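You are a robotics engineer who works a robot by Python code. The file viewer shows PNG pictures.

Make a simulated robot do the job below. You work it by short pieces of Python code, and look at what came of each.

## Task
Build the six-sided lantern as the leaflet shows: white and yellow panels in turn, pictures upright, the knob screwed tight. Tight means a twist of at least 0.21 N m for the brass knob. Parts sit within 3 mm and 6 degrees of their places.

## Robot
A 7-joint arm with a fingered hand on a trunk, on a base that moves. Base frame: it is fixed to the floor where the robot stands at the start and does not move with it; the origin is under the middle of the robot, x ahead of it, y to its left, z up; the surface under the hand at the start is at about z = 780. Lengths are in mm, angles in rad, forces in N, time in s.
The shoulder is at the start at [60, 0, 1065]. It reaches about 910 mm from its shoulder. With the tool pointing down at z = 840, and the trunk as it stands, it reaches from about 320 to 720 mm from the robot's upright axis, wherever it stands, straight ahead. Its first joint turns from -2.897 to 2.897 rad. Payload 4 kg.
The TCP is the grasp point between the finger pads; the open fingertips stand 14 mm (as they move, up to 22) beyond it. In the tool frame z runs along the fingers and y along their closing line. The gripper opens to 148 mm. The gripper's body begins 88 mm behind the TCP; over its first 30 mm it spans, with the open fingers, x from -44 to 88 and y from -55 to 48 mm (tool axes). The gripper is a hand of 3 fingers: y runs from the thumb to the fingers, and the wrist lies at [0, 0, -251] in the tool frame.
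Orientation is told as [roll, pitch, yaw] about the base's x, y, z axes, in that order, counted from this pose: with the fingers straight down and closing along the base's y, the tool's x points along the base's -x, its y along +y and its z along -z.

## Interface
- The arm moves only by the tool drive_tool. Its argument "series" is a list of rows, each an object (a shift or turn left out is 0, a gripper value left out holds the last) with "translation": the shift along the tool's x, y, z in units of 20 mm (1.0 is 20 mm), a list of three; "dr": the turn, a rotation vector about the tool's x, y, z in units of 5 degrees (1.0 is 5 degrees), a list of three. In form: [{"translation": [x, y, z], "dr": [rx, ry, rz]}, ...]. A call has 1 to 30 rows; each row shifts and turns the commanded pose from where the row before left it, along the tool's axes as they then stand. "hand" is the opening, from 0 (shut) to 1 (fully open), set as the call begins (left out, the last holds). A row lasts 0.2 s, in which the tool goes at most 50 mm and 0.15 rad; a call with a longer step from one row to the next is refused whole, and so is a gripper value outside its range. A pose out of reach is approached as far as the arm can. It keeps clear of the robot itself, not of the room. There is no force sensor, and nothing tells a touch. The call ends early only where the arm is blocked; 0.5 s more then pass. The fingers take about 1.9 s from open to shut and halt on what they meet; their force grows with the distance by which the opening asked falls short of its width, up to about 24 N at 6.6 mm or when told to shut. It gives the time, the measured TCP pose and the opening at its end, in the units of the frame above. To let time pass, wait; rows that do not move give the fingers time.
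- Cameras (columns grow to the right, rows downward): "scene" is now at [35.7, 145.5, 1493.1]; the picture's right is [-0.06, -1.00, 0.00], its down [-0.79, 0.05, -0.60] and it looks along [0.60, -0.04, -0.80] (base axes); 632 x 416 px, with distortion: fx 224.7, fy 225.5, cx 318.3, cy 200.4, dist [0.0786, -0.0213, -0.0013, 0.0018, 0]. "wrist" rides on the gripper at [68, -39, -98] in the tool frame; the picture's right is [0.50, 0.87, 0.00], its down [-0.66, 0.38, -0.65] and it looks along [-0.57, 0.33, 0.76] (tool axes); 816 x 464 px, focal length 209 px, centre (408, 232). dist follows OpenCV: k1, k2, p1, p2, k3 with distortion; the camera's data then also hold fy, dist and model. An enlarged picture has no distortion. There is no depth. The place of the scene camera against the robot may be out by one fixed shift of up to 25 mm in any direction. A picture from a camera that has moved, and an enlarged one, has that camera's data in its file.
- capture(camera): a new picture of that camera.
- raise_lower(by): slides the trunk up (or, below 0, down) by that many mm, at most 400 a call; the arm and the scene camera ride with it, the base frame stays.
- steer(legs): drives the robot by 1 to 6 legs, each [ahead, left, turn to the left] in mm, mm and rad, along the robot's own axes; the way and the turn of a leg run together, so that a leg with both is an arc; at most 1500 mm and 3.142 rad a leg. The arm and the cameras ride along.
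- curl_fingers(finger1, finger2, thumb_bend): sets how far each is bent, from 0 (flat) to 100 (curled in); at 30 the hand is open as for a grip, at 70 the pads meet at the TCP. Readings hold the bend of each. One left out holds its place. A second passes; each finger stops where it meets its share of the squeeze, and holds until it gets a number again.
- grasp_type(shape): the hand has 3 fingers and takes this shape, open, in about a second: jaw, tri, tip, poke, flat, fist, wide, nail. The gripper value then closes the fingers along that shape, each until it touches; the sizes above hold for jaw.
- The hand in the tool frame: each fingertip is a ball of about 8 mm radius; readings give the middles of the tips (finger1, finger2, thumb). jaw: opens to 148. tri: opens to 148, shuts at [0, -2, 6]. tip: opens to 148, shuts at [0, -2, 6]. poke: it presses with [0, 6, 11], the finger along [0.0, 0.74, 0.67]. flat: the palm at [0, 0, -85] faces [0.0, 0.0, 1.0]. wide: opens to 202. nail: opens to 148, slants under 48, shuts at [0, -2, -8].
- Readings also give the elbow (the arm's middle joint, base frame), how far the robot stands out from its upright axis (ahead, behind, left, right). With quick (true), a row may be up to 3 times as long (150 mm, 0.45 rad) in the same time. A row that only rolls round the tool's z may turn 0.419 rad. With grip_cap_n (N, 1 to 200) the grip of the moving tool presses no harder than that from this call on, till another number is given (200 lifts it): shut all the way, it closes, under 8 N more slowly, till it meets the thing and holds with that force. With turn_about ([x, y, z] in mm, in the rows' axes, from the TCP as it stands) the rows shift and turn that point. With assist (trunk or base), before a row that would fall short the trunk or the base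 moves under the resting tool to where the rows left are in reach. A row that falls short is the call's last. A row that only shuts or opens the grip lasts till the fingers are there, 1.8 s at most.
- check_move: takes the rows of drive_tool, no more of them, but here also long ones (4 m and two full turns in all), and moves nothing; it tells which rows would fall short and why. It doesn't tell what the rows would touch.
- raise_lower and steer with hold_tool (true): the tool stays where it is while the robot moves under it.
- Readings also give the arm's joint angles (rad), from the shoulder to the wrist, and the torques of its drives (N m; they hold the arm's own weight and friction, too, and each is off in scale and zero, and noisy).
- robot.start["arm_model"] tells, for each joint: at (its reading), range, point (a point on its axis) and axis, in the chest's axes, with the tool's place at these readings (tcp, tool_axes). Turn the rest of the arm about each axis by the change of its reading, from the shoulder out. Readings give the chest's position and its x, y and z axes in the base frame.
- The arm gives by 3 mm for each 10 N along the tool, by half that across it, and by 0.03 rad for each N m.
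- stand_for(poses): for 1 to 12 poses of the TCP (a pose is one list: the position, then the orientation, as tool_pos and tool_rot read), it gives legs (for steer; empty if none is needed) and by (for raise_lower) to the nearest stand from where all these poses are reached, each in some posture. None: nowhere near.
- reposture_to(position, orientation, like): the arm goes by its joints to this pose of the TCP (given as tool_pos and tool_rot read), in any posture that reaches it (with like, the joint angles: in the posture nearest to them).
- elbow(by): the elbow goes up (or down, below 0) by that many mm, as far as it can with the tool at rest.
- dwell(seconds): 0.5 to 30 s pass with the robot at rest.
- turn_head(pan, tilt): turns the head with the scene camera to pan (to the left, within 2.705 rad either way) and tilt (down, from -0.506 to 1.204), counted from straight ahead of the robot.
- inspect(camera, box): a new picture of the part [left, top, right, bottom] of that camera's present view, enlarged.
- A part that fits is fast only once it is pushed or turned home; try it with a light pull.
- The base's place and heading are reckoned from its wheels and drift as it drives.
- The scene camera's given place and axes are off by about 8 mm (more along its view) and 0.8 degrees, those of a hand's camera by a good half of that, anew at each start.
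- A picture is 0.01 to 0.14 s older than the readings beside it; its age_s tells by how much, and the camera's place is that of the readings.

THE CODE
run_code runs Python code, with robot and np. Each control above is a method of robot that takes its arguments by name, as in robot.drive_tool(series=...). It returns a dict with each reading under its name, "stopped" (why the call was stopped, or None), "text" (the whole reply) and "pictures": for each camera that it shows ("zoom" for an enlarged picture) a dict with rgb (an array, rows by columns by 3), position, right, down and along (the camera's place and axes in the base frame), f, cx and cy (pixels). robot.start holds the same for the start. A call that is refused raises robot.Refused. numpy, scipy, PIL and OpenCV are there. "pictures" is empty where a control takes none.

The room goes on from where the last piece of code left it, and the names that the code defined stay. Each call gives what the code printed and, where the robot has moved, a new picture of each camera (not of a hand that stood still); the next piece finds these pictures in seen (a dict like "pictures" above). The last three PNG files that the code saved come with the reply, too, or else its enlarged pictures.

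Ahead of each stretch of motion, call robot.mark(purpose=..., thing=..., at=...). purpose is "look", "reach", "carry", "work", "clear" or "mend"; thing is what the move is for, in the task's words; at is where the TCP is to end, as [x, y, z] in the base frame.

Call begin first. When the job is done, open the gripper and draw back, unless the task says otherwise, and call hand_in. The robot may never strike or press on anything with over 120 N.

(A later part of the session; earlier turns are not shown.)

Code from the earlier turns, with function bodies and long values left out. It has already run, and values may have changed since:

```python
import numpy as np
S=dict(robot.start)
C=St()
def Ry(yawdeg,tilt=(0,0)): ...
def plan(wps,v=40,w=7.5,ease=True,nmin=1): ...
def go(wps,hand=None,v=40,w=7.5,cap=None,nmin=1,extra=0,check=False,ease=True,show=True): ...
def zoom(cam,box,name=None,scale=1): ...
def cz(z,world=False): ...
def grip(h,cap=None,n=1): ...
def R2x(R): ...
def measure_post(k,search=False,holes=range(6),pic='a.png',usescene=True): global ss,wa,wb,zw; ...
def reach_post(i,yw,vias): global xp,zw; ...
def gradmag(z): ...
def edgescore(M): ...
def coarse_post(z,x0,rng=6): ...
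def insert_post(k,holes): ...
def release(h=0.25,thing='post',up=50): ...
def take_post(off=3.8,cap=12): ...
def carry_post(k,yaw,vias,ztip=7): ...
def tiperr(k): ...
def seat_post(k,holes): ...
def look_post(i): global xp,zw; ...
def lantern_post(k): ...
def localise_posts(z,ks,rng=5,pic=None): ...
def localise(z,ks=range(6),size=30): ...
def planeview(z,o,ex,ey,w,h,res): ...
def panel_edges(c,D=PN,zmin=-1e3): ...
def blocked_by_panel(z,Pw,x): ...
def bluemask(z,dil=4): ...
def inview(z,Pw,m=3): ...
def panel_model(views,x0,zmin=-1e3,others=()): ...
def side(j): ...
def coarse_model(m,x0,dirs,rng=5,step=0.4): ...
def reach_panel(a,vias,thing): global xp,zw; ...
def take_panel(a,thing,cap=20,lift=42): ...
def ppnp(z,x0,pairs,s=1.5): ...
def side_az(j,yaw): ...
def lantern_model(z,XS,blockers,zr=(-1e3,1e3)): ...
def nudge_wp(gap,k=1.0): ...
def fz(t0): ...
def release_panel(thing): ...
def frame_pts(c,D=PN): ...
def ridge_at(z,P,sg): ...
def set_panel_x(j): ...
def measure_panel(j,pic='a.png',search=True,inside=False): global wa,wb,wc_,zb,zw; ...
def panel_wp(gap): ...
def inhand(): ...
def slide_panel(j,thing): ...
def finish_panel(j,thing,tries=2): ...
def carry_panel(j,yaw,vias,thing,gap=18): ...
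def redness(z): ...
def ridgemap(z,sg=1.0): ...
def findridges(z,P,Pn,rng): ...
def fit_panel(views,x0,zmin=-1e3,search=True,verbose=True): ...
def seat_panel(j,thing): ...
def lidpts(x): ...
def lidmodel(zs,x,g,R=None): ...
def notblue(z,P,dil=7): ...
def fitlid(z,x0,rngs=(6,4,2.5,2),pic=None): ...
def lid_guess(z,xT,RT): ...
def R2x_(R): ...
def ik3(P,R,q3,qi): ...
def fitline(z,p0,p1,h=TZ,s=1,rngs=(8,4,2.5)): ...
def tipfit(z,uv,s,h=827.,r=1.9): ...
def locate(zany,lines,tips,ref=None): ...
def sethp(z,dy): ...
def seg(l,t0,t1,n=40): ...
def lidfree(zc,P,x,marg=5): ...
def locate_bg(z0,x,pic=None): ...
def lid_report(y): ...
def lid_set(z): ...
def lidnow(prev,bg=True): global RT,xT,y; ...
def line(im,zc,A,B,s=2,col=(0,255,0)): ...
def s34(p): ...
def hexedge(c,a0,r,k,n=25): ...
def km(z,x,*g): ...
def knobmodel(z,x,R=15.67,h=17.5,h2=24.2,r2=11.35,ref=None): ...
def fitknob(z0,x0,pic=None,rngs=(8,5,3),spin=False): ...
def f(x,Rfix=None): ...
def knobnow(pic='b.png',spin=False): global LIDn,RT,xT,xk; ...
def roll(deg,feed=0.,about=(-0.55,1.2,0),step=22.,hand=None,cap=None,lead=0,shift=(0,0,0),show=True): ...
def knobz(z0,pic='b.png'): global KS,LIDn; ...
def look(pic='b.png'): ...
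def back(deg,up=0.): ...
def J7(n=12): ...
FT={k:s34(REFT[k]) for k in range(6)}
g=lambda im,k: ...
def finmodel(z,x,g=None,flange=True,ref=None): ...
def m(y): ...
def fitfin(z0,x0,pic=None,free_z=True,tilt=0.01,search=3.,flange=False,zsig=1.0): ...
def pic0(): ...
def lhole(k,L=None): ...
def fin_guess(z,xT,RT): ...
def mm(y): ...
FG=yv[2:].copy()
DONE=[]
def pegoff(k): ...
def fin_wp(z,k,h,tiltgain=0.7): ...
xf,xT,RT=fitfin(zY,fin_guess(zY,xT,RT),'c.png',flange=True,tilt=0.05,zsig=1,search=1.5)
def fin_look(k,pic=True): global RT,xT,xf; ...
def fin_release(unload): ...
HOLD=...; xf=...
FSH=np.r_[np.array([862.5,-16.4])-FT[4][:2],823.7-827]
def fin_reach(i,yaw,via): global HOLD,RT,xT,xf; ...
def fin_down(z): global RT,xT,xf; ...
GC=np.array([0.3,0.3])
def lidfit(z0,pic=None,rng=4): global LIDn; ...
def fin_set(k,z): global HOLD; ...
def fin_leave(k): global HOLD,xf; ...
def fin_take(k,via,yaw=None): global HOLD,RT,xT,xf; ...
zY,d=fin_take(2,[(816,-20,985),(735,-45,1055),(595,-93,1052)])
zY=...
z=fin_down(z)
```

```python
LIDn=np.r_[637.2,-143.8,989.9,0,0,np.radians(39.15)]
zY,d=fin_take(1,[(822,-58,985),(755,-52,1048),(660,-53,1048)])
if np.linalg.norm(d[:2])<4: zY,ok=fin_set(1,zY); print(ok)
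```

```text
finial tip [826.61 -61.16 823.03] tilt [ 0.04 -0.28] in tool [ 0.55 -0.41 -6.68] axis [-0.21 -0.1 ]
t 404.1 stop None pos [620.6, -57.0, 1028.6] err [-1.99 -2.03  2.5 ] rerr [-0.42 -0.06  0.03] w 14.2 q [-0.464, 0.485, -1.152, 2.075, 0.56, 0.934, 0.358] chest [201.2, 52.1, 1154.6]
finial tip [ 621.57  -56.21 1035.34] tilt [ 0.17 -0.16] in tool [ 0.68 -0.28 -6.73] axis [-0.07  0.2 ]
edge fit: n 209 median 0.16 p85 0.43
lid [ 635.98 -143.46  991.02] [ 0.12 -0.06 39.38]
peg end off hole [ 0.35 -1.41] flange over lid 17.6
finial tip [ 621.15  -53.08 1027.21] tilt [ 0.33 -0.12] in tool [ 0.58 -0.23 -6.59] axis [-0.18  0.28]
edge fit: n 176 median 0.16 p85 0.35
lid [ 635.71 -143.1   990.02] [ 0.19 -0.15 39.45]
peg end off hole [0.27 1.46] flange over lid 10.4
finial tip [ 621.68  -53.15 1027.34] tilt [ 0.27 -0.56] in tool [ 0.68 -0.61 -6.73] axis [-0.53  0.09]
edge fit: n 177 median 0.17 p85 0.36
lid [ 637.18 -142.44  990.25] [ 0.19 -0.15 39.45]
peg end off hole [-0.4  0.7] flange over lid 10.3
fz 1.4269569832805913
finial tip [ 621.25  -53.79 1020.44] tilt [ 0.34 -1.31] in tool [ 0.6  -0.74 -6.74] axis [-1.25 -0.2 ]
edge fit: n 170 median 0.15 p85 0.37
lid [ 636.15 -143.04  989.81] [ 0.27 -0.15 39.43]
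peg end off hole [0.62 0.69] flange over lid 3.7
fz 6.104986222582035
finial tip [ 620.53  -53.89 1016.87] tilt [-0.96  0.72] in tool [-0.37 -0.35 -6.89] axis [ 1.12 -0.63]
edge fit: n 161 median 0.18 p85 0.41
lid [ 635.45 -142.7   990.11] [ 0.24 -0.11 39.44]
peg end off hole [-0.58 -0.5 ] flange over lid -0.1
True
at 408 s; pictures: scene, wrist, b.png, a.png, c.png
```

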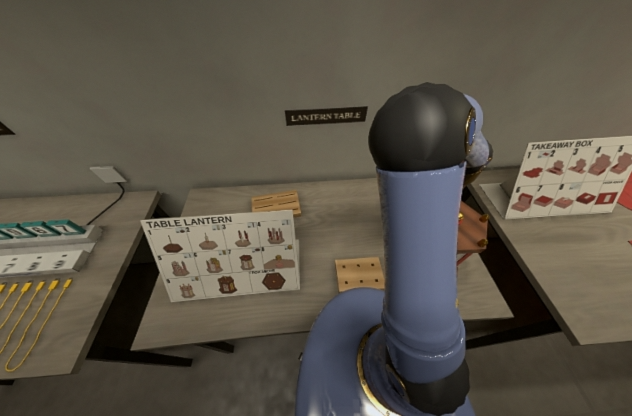

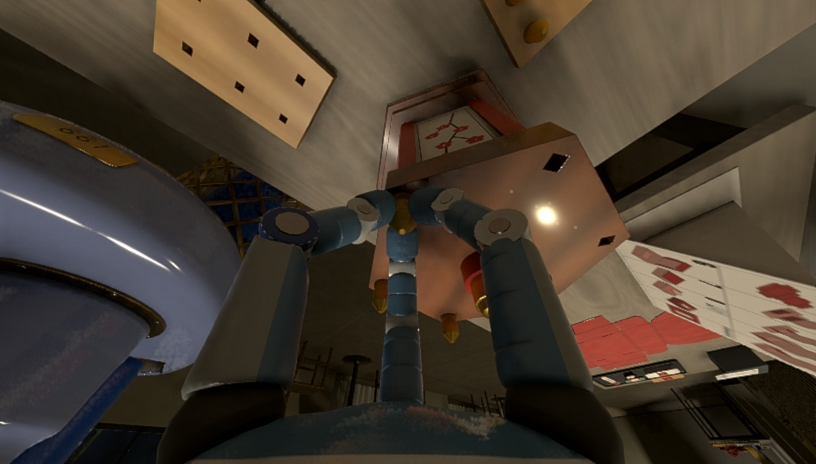

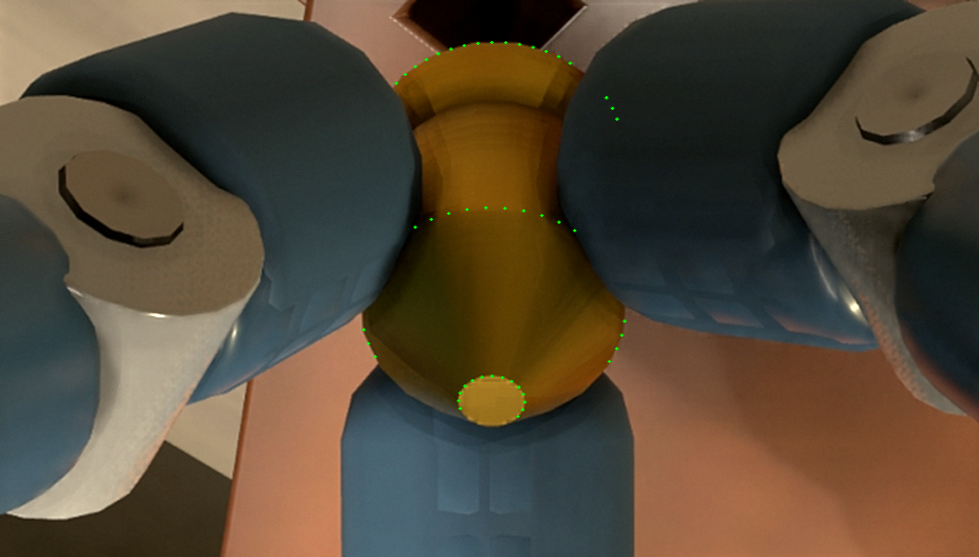

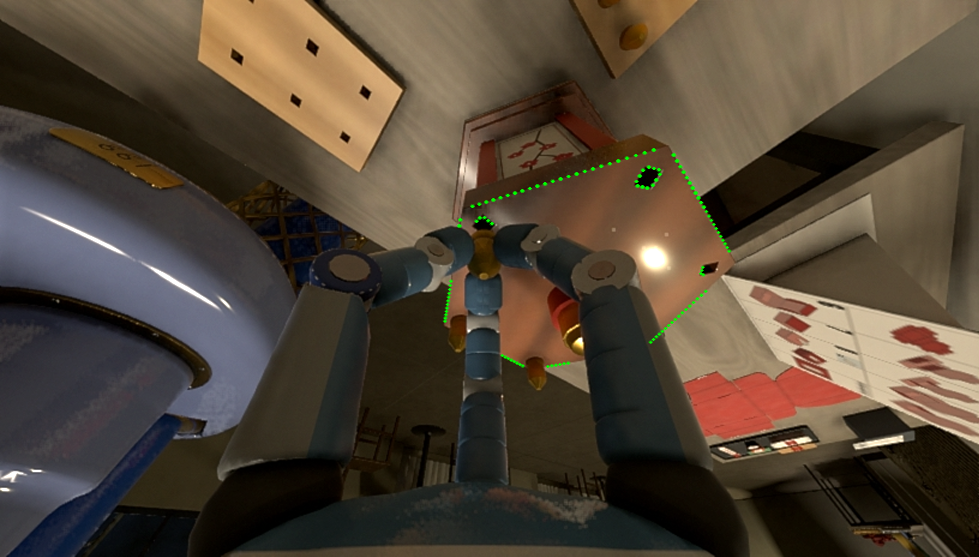

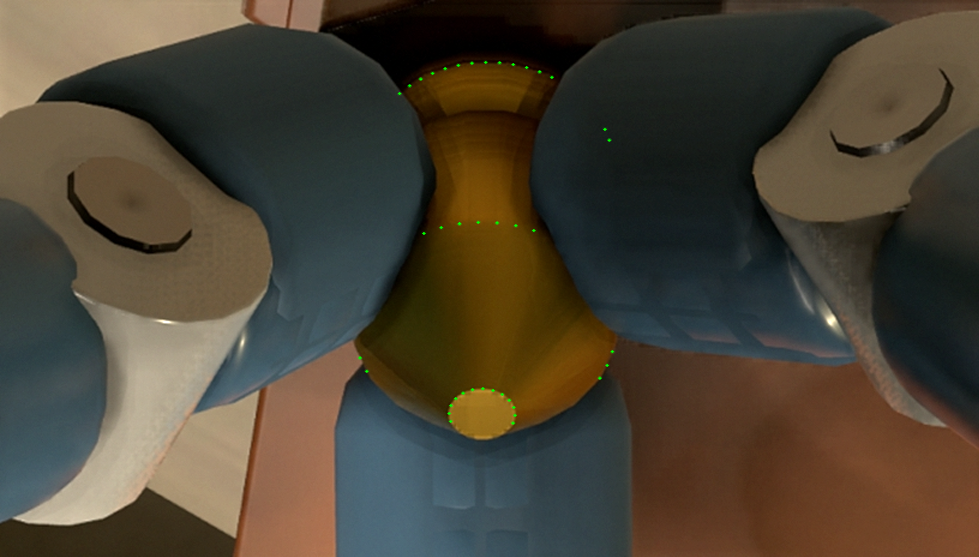

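```python
def handpts(rt=21):
    P=[]
    for a in np.radians([30,150,270]):
        u=np.array([np.cos(a),np.sin(a),0])
        for (r0,z0),(r1,z1) in (((rt,6),(rt+20,-7)),((rt+20,-7),(57,-30)),((57,-30),(42,-90))):
            for t in np.linspace(0,1,5): P.append(np.r_[u*(r0+(r1-r0)*t)+[0,0,z0+(z1-z0)*t],12])
    for zz in range(-95,-180,-14): P.append([0,0,zz,51])
    for zz in (-98,-112): P.append([68,-39,zz,18])
    P.append([0,0,-251,62]); return np.array(P)
def clearance(wps,v=40):
    Z=plan(wps,v,7.5,True,1); HPt=handpts(); best=(1e9,)
    a=LIDn[5]+np.radians(60)*np.arange(7); U=np.c_[np.cos(a),np.sin(a)]
    def hexd(q,r):
        A_,B_=U[:-1]*r,U[1:]*r; d=B_-A_; t=np.clip(((q[:,None]-A_)*d).sum(2)/(d*d).sum(1),0,1); D=np.linalg.norm(q[:,None]-A_-t[...,None]*d,axis=2).min(1)
        n=(A_+B_)/np.linalg.norm(A_+B_,axis=1)[:,None]; return np.where((q@n.T).max(1)<r*.866,0,D)
    for zr in Z:
        W=HPt[:,:3]@Ry(zr[3],zr[4:]).T+zr[:3]; q=W[:,:2]-LIDn[:2]; ds=[]
        for r,z0,z1 in((106,963,990.5),(99,813,963),(121,780,813)): ds.append(np.hypot(hexd(q,r),np.maximum(0,np.maximum(z0-W[:,2],W[:,2]-z1)))-HPt[:,3])
        for c,r,z1 in [(LIDn[:2],20,1033)]+[(lhole(k)[:2],9,1018) for k in DONE]: ds.append(np.hypot(np.maximum(0,np.linalg.norm(W[:,:2]-c,axis=1)-r),np.maximum(0,np.maximum(990-W[:,2],W[:,2]-z1)))-HPt[:,3])
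        ds=np.array(ds); i,j=np.unravel_index(ds.argmin(),ds.shape)
        if ds[i,j]<best[0]: best=(ds[i,j].round(1),zr[:4].round(),i,HPt[j])
    return best
fin_leave(1); LIDn=np.r_[637.2,-143.5,989.9,0,0,np.radians(39.2)]
via=[(np.array([700.,-48.,1052.]),-150.,(0,0)),(np.array([785.,-56.,1030.]),-138.,(0,0)),(np.array([797.,-63.,940.]),-135.,(0,0))]
P=FT[1]+FSH; cl=clearance(via+[(np.r_[P[:2],852.],-135.,(0,0)),(np.r_[P[:2],816.],-135.,(0,0))]); print(P,cl)
if cl[0]>10:
    z=fin_reach(1,-135.,via); zs=zoom('scene',[370,150,500,260],'a.png',1.6)
```

```text
width 23.4
edge fit: n 235 median 0.17 p85 0.47
lid [ 636.92 -143.21  990.32] [ 0.16 -0.12 39.41]
finial tip [ 622.46  -53.61 1018.46] tilt [ 0.02 -0.21] in tool [ 2.25 -0.39 26.77] axis [-0.06  0.12]
peg end off hole [0.38 0.86] flange over lid 1.4
flange over lid, if centred: 0.1
[785.35 -65.73 823.7 ] (np.float64(12.1), array([ 640.,  -53., 1047., -156.]), np.int64(7), array([-18.19,  10.5 ,   6.  ,  12.  ]))
t 412.2 stop None pos [784.6, -64.2, 852.5] err [-0.75  1.53  0.5 ] rerr [-0.13  0.25 -0.1 ] w 23.9 q [-0.033, 1.094, -0.702, 1.454, 0.82, 0.901, 0.028] chest [200.3, 51.8, 1155.2]
finial tip [785.23 -67.07 823.67] tilt [ 0.01 -0.01] in tool [-1.3   1.44 29.19] axis [-0.07  0.09]
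at 412 s; pictures: scene, wrist, b.png, a.png
```

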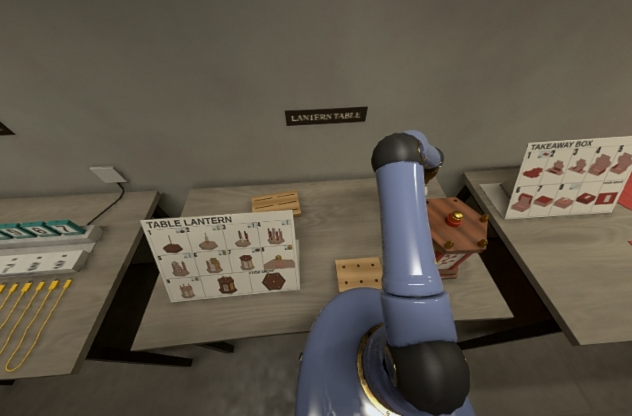

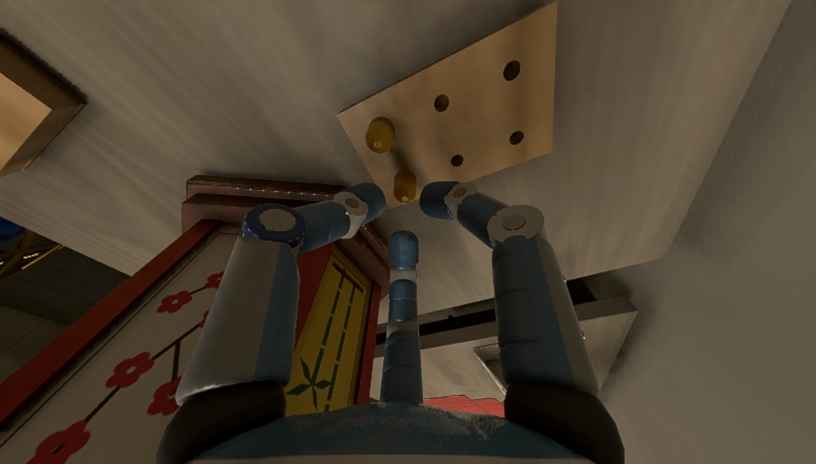

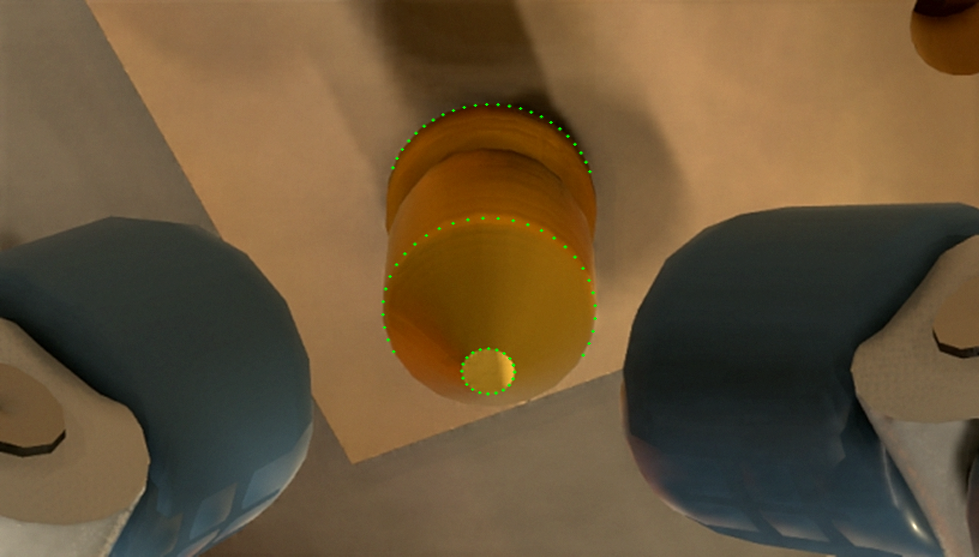

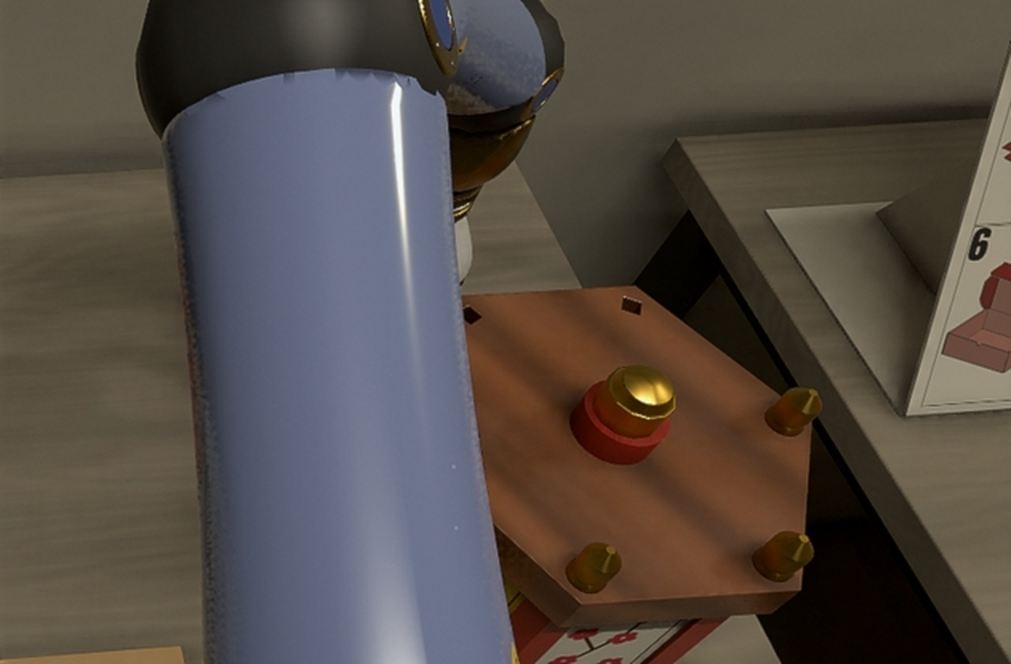

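```python
t0=np.array(S['joint torques']); z=fin_down(z); print(fz(t0))
H=lhole(5); via=[(795,-66,985),(788,-85,1048),(738,-158,1047)]
print(clearance([(C.p+[0,0,47],C.yaw,C.tilt)]+[(np.array(p,float),C.yaw,C.tilt) for p in via],45))
```

```text
[ -0.32  -1.99 -36.19]
t 413.2 stop None pos [784.0, -68.2, 815.8] err [-1.03 -0.48 -0.01] rerr [-0.21  0.33 -0.1 ] w 23.9 q [0.0, 1.161, -0.66, 1.431, 0.846, 0.846, 0.012] chest [200.4, 51.7, 1155.2]
finial tip [784.59 -66.97 823.  ] tilt [ 0.04 -0.03] in tool [ 1.28  0.   -6.78] axis [-0.14  0.05]
0.2817993703592174
(np.float64(14.6), array([ 785.,  -68.,  837., -135.]), np.int64(0), array([   0.,    0., -151.,   51.]))
at 413 s; pictures: scene, wrist, c.png
```

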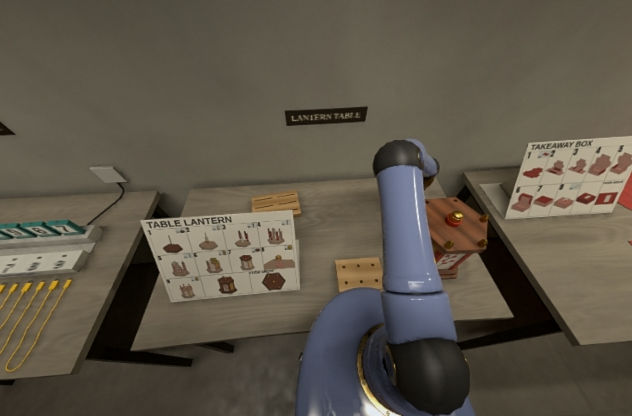

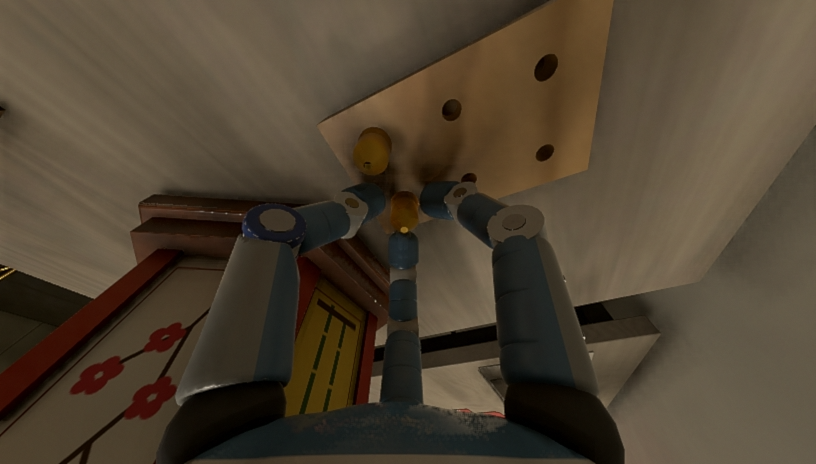

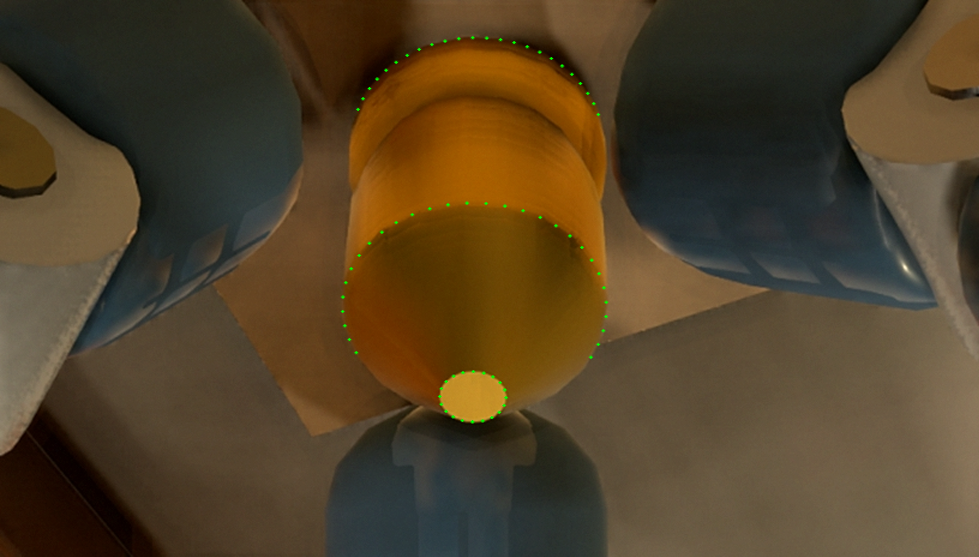

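```python
_fw=fin_wp
def fin_wp(z,k,h,tiltgain=0.5):
    p,yw,tl=_fw(z,k,h,tiltgain); p=p.copy(); p[1]=C.p[1]+0.7*(p[1]-C.p[1]); return p,yw,tl
zY,d=fin_take(5,via)
if np.linalg.norm(d[:2])<4: zY,ok=fin_set(5,zY); print(ok)
```

```text
t 414.5 stop None pos [784.3, -68.1, 815.6] err [-0.73 -0.38 -0.21] rerr [-0.13  0.25 -0.1 ] w 12.6 q [0.0, 1.161, -0.66, 1.429, 0.846, 0.846, 0.012] chest [200.5, 51.7, 1155.2]
[[12.6, 7.5, 6.2], [-12.2, 5.8, 6.2], [0.2, -14.4, 5.6]] [67.0, 67.0, 66.0]
finial tip [783.33 -67.66 823.36] tilt [ 0.35 -1.43] in tool [-0.41 -0.51 -7.38] axis [-1.28 -0.71]
t 417.7 stop None pos [718.7, -175.0, 1027.0] err [-2.31  0.45  0.9 ] rerr [-0.28  0.08 -0.1 ] w 12.7 q [0.086, 0.771, -0.878, 1.51, 0.632, 1.159, -0.129] chest [200.4, 52.5, 1154.4]
finial tip [ 719.06 -174.54 1034.81] tilt [-0.16 -0.73] in tool [ 0.4  -0.61 -7.64] axis [-0.16 -0.59]
edge fit: n 118 median 0.27 p85 1.58
lid [ 636.9  -143.44  989.96] [ 0.01  0.14 39.24]
peg end off hole [-1.54  0.7 ] flange over lid 18.6
finial tip [ 721.81 -174.87 1027.57] tilt [0.03 0.28] in tool [ 0.67 -0.85 -7.9 ] axis [-0.01 -0.18]
edge fit: n 108 median 0.39 p85 1.12
lid [ 637.79 -143.24  990.15] [-0.05  0.05 39.57]
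peg end off hole [-0.46 -0.2 ] flange over lid 11.0
fz 0.509848693890554
finial tip [ 721.37 -175.42 1018.32] tilt [-0.39  0.41] in tool [-0.57 -0.19 -6.8 ] axis [ 0.41 -0.35]
edge fit: n 104 median 0.34 p85 1.34
lid [ 637.33 -142.71  989.16] [-0.12 -0.03 39.55]
peg end off hole [-0.49 -1.49] flange over lid 2.5
fz 6.01875717606687
finial tip [ 720.69 -175.94 1016.68] tilt [-1.18  0.36] in tool [-0.64 -0.31 -7.16] axis [ 0.89 -0.87]
edge fit: n 102 median 0.34 p85 1.52
lid [ 636.52 -143.39  989.6 ] [-0.02 -0.05 39.43]
peg end off hole [-0.27 -1.62] flange over lid 0.5
True
at 421 s; pictures: scene, wrist, b.png, a.png, c.png
```

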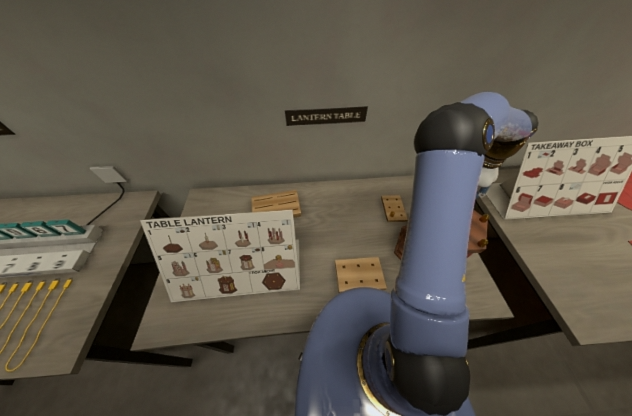

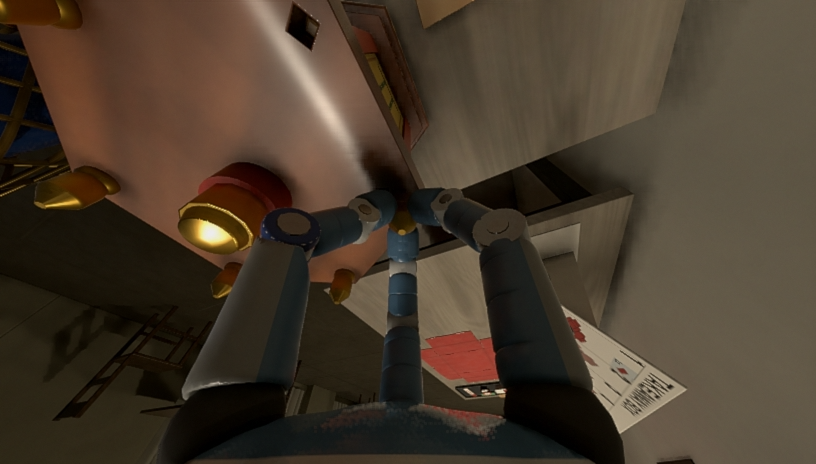

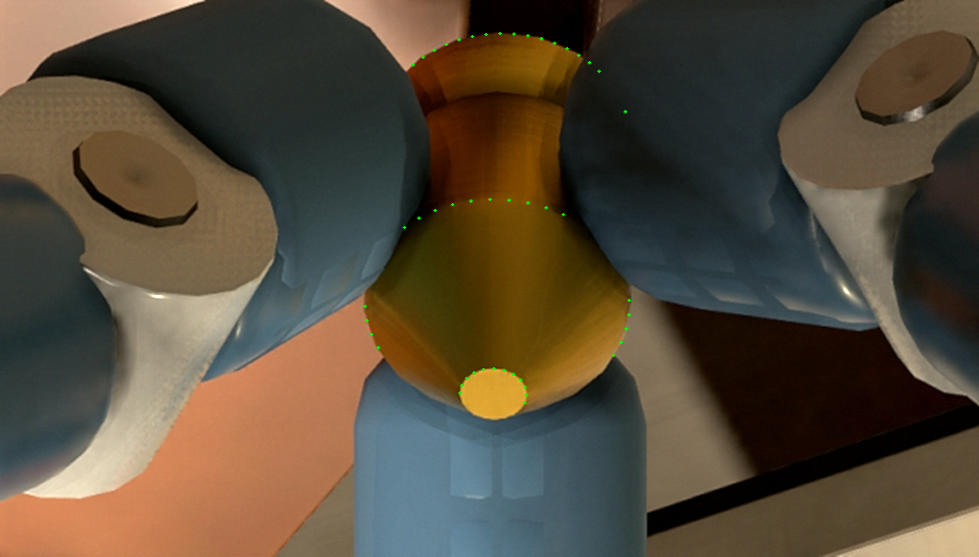

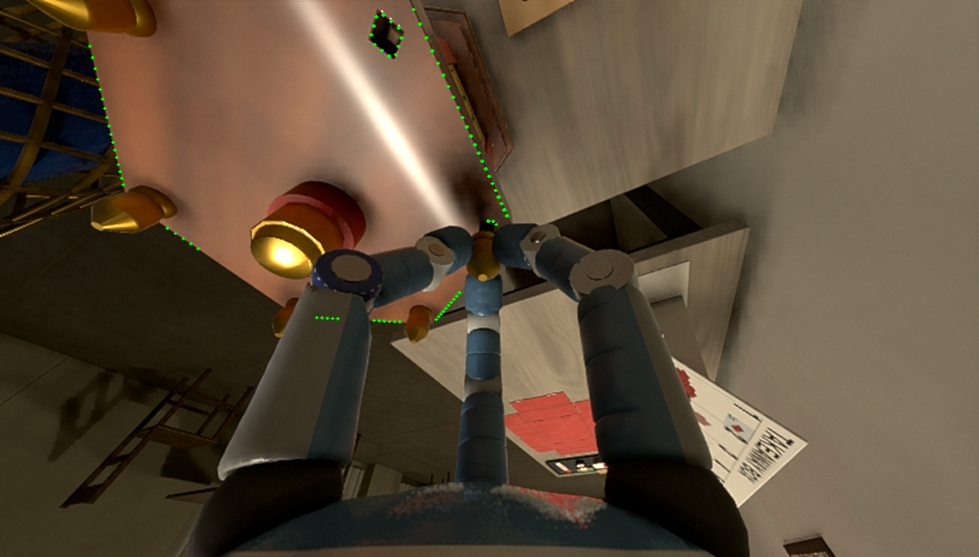

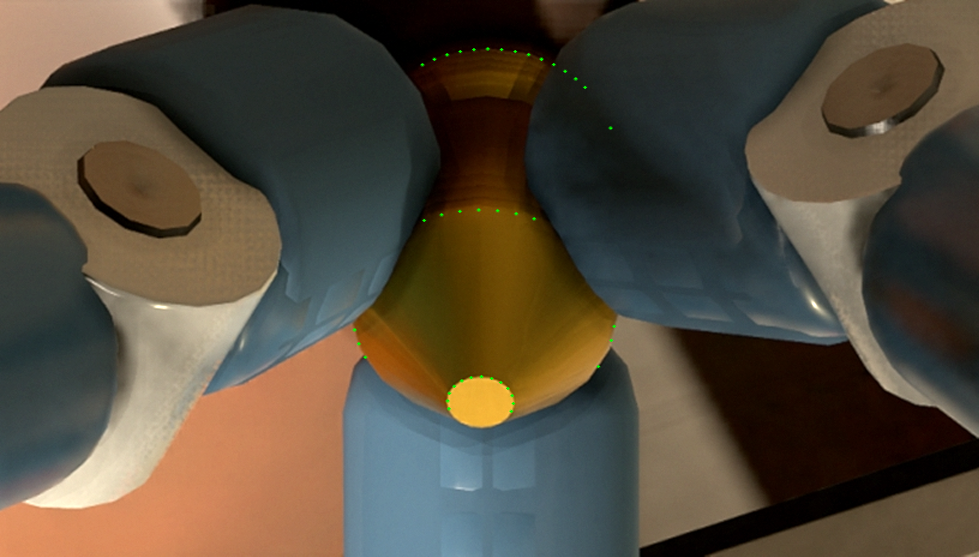

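```python
fin_leave(5); LIDn=np.r_[637.2,-143.5,989.9,0,0,np.radians(39.25)]
via=[(np.array([758.,-105.,1048.]),-127.,(0,0)),(np.array([787.,-35.,1005.]),-118.,(0,0)),(np.array([786.,-24.,930.]),-116.,(0,0))]
P=FT[0]+FSH+[0,-1,0]; cl=clearance(via+[(np.r_[P[:2],852.],-116.,(0,0)),(np.r_[P[:2],816.],-116.,(0,0))]); print(P,cl)
if cl[0]>10:
    z=fin_reach(0,-116.,via); z=fin_down(z)
```

```text
width 24.7
edge fit: n 129 median 0.2 p85 0.99
lid [ 636.99 -143.07  989.81] [-0.2  -0.01 39.47]
finial tip [ 721.65 -174.48 1018.77] tilt [-0.27  0.49] in tool [ 0.62 -0.53 27.08] axis [0.06 0.34]
peg end off hole [ 0.11 -0.02] flange over lid 2.3
flange over lid, if centred: 1.9
[780.42 -27.72 823.7 ] (np.float64(9.8), array([ 732., -159., 1046., -133.]), np.int64(8), array([-18.19,  10.5 ,   6.  ,  12.  ]))
at 422 s; pictures: scene, wrist, a.png
```

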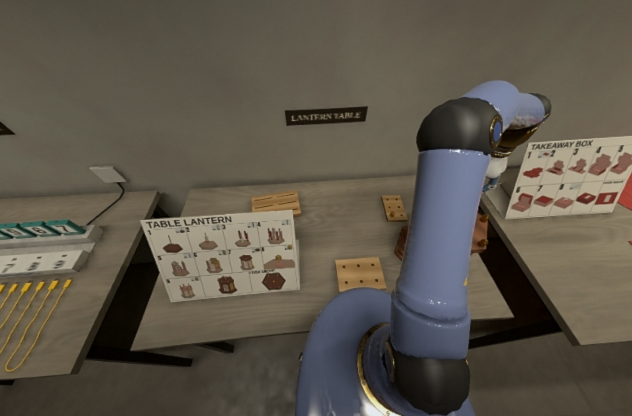

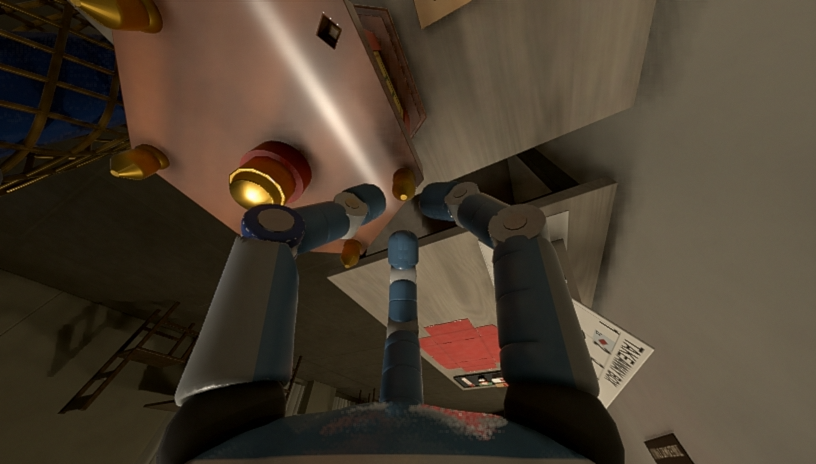

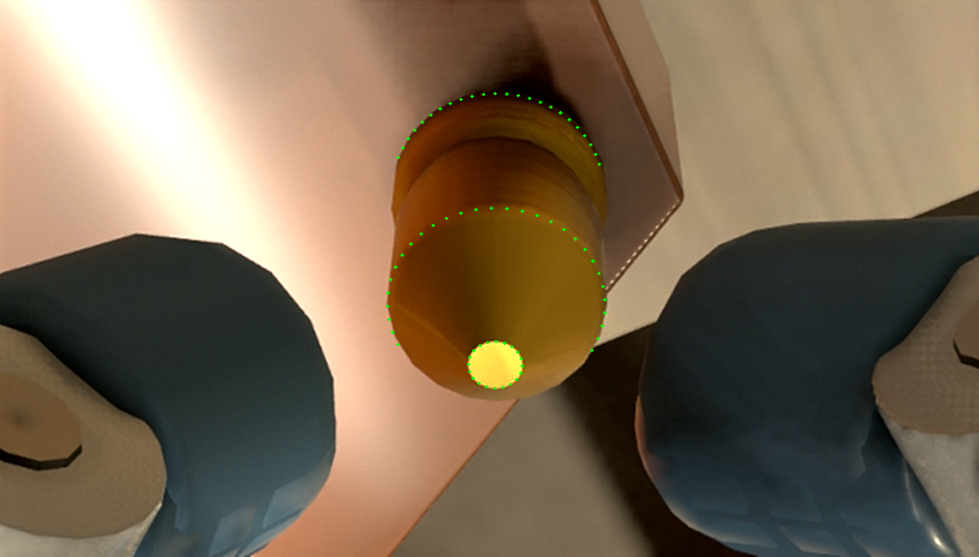

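```python
via=[(np.array([752.,-115.,1056.]),-127.,(0,0)),(np.array([787.,-35.,1008.]),-118.,(0,0)),(np.array([786.,-24.,930.]),-116.,(0,0))]
cl=clearance(via+[(np.r_[P[:2],852.],-116.,(0,0)),(np.r_[P[:2],816.],-116.,(0,0))]); print(P,cl)
if cl[0]>10:
    z=fin_reach(0,-116.,via); z=fin_down(z)
    via=[(786,-24,985),(768,-40,1048),(720,-76,1046)]
    print(clearance([(C.p+[0,0,47],C.yaw,C.tilt)]+[(np.array(p,float),C.yaw,C.tilt) for p in via],45))
```

```text
[780.42 -27.72 823.7 ] (np.float64(13.8), array([ 731., -160., 1050., -133.]), np.int64(8), array([-18.19,  10.5 ,   6.  ,  12.  ]))
t 424.8 stop None pos [777.8, -27.0, 853.4] err [-2.62 -0.28  1.4 ] rerr [-0.02  0.05  0.21] w 25.9 q [-0.08, 1.033, -0.635, 1.529, 0.763, 0.834, -0.232] chest [200.3, 52.5, 1153.9]
finial tip [778.75 -27.41 823.83] tilt [0.24 0.03] in tool [-0.57  0.95 29.89] axis [-0.03  0.35]
[  0.35  -1.04 -36.89]
t 425.9 stop None pos [779.5, -28.3, 816.8] err [-1.27 -0.55  1.69] rerr [-0.02  0.05  0.21] w 25.9 q [-0.049, 1.105, -0.592, 1.503, 0.789, 0.778, -0.246] chest [200.1, 52.5, 1153.9]
finial tip [779.89 -27.72 823.38] tilt [ 0.26 -0.  ] in tool [ 0.35  0.15 -6.62] axis [-0.11  0.36]
(np.float64(26.8), array([ 781.,  -28.,  835., -116.]), np.int64(0), array([   0.,    0., -151.,   51.]))
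at 426 s; pictures: scene, wrist, b.png, c.png
```

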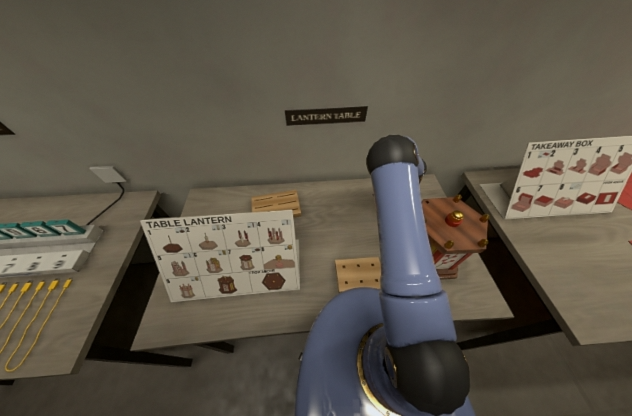

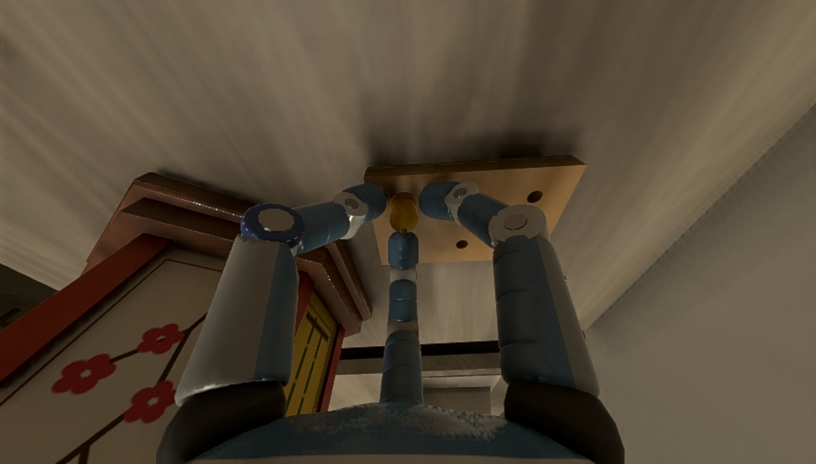

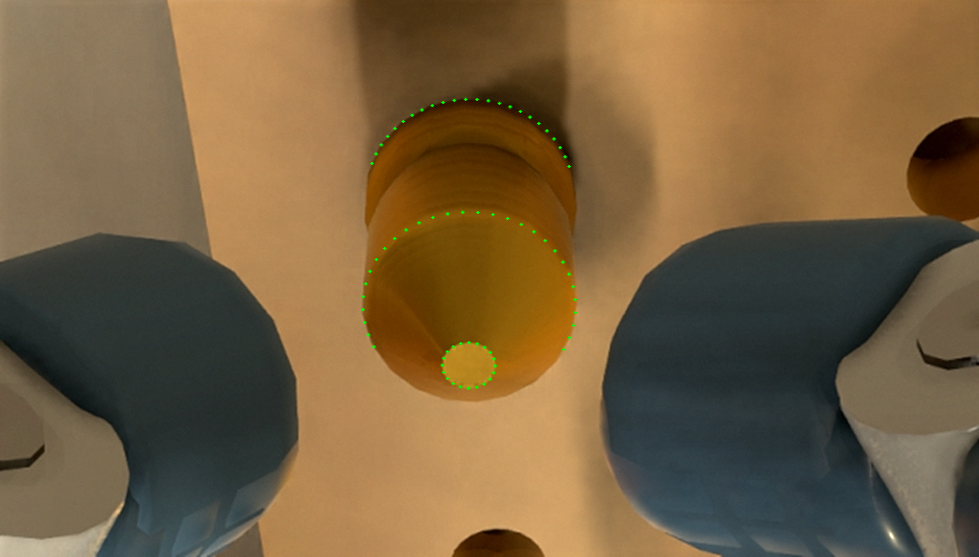

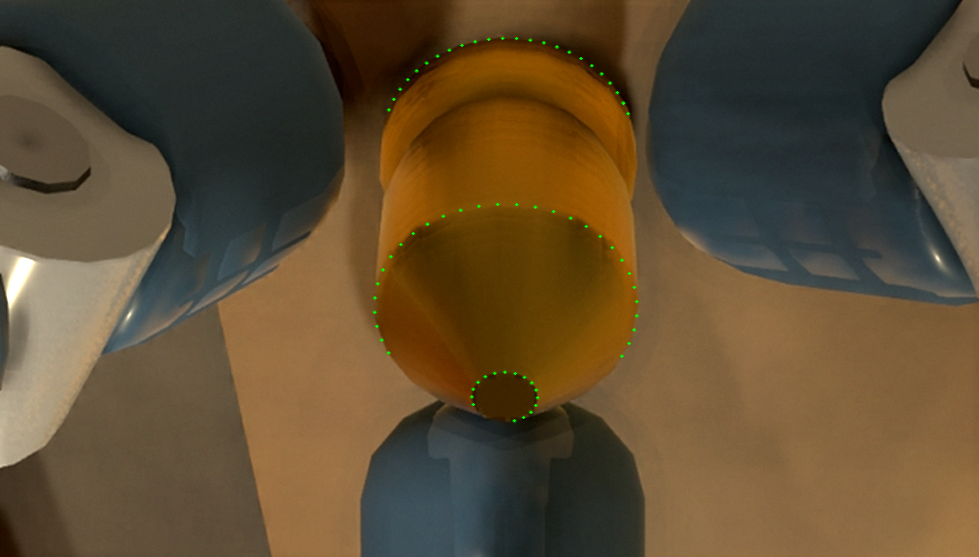

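```python
zY,d=fin_take(0,via)
if np.linalg.norm(d[:2])<4: zY,ok=fin_set(0,zY); print(ok)
```

```text
t 427.2 stop None pos [779.6, -28.1, 816.7] err [-1.17 -0.35  1.59] rerr [-0.02  0.05  0.21] w 15.5 q [-0.049, 1.105, -0.592, 1.503, 0.789, 0.778, -0.246] chest [200.4, 52.6, 1153.9]
[[11.4, 6.4, 5.2], [-12.7, 7.0, 5.1], [0.4, -14.2, 4.9]] [67.0, 67.0, 66.0]
finial tip [779.21 -27.85 823.61] tilt [-0.6  -0.48] in tool [-0.25 -0.43 -7.01] axis [ 0.46 -0.44]
t 430.3 stop None pos [701.8, -85.9, 1028.8] err [-4.77  0.68  2.7 ] rerr [-0.37 -0.13  0.2 ] w 15.5 q [-0.131, 0.607, -0.85, 1.735, 0.525, 1.037, -0.29] chest [200.8, 53.0, 1154.4]
finial tip [ 702.18  -86.7  1036.31] tilt [-0.25 -0.85] in tool [-0.35 -0.52 -7.15] axis [ 0.08 -0.58]
edge fit: n 129 median 0.17 p85 0.58
lid [ 636.43 -143.14  989.39] [ 0.08 -0.   39.27]
peg end off hole [-3.41 -0.66] flange over lid 20.3
finial tip [ 707.33  -84.84 1026.23] tilt [0.61 0.52] in tool [-0.57 -0.57 -7.08] axis [-0.07  0.15]
edge fit: n 114 median 0.14 p85 0.42
lid [ 636.81 -142.58  990.38] [ 0.03 -0.02 39.24]
peg end off hole [0.53 1.18] flange over lid 9.3
finial tip [ 707.04  -86.48 1024.79] tilt [ 1.23 -0.04] in tool [-0.72 -0.56 -7.07] axis [-0.82  0.06]
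edge fit: n 112 median 0.18 p85 0.76
lid [ 637.49 -142.94  989.51] [ 0.01 -0.04 39.29]
peg end off hole [-0.07  0.21] flange over lid 8.7
fz -0.36502610893394366
finial tip [ 707.06  -88.21 1018.63] tilt [0.92 1.1 ] in tool [-1.54  0.42 -6.01] axis [-0.04  0.83]
edge fit: n 112 median 0.16 p85 1.0
lid [ 636.77 -143.28  989.97] [ 0.02 -0.04 39.23]
peg end off hole [-0.05 -1.29] flange over lid 2.1
fz 7.716978247266268
finial tip [ 706.6   -87.42 1016.83] tilt [-1.06 -0.01] in tool [-1.25 -0.18 -6.47] axis [ 1.25 -0.94]
edge fit: n 110 median 0.18 p85 0.97
lid [ 636.8  -143.47  989.81] [ 0.01 -0.02 39.27]
peg end off hole [ 0.16 -1.52] flange over lid 0.5
True
at 433 s; pictures: scene, wrist, b.png, a.png, c.png
```

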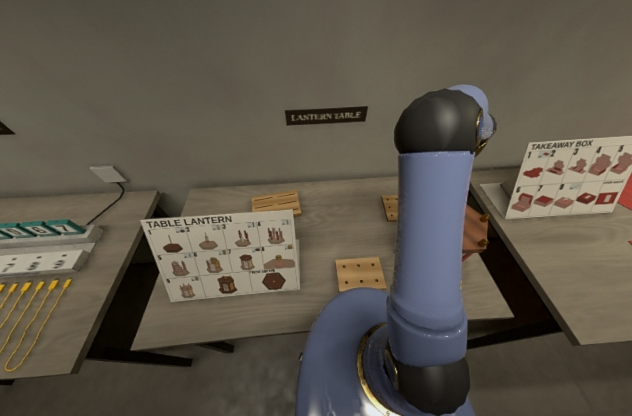

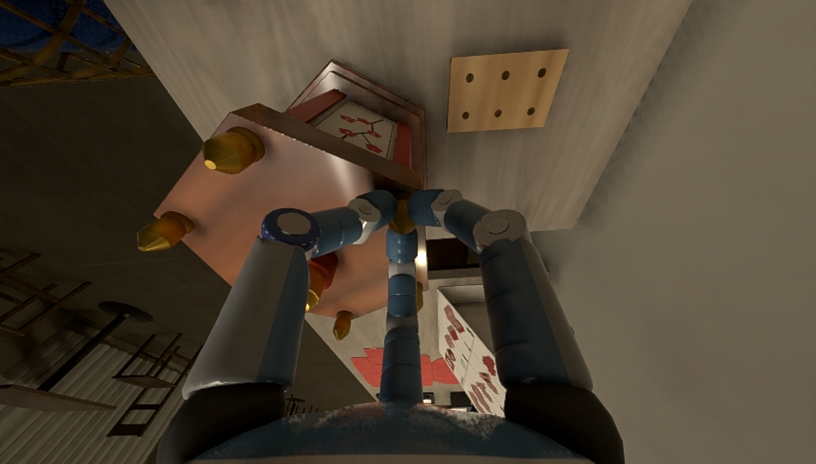

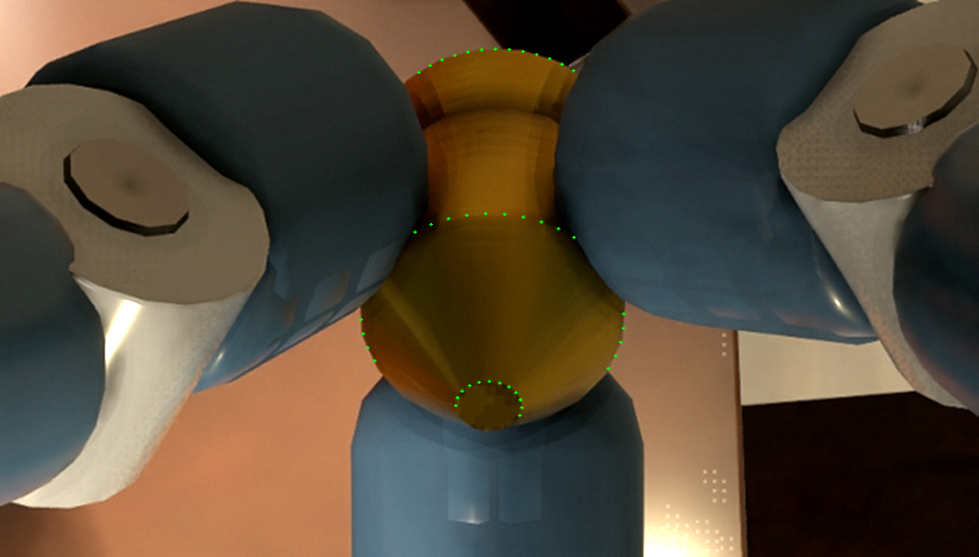

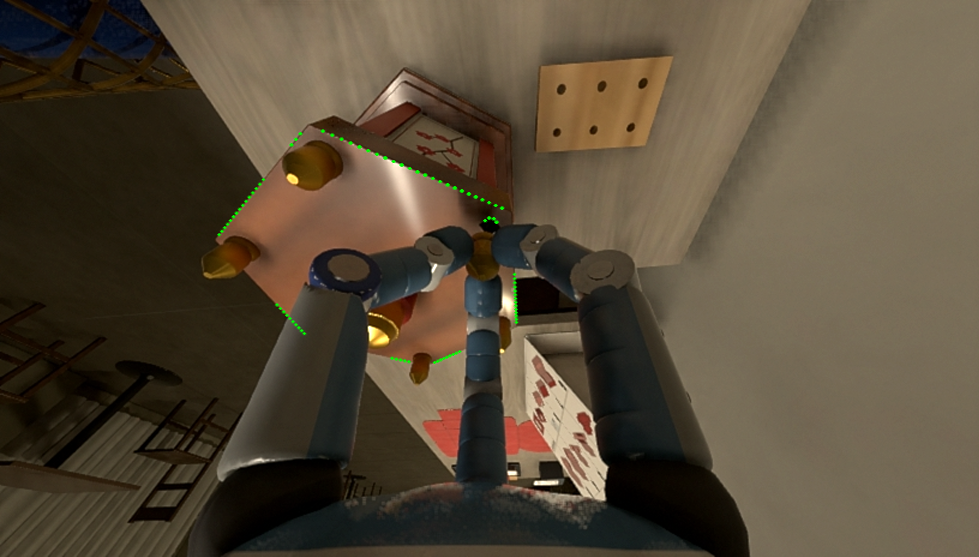

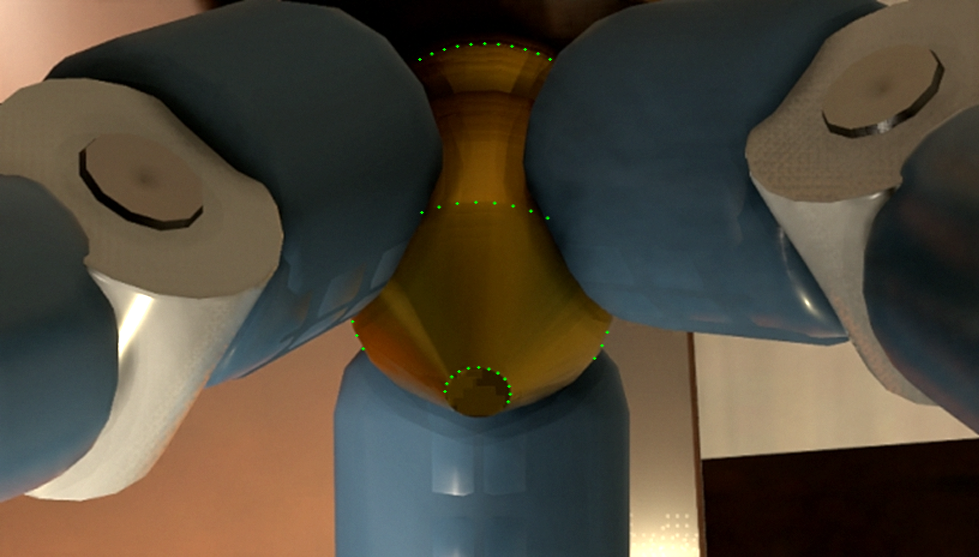

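```python
fin_leave(0)
robot.mark(purpose='clear',thing='lantern',at=[690.,170.,990.])
wps=[(np.array([706.,-20.,1060.]),-120.,(0,0)),(np.array([697.,100.,1035.]),-127.,(0,0)),(np.array([690.,170.,990.]),-130.,(0,0))]
print(clearance(wps))
go(wps,hand=1.0,v=35)
zE0=pic0(); zE1=zoom('wrist',[290,230,530,420],'a.png',1.5); zsF=zoom('scene',[388,185,498,285],'b.png',2)
```

```text
width 23.6
edge fit: n 138 median 0.16 p85 0.4
lid [ 637.06 -143.46  989.77] [ 0.26 -0.04 39.24]
finial tip [ 706.66  -86.83 1017.51] tilt [-0.77 -0.06] in tool [-0.75  0.   28.2 ] axis [ 0.64 -0.4 ]
peg end off hole [-0.04 -0.73] flange over lid 0.9
flange over lid, if centred: 1.4
(np.float64(14.2), array([ 709.,  -70., 1050., -117.]), np.int64(9), array([-18.19,  10.5 ,   6.  ,  12.  ]))
t 437.7 stop None pos [688.6, 171.6, 990.4] err [-1.4  1.6  0.4] rerr [-0.34  0.21 -0.06] w 147.8 q [-0.749, 0.637, -0.873, 1.866, 0.595, 0.929, 0.464] chest [201.0, 53.1, 1154.9]
at 438 s; pictures: scene, wrist, a.png, b.png
```

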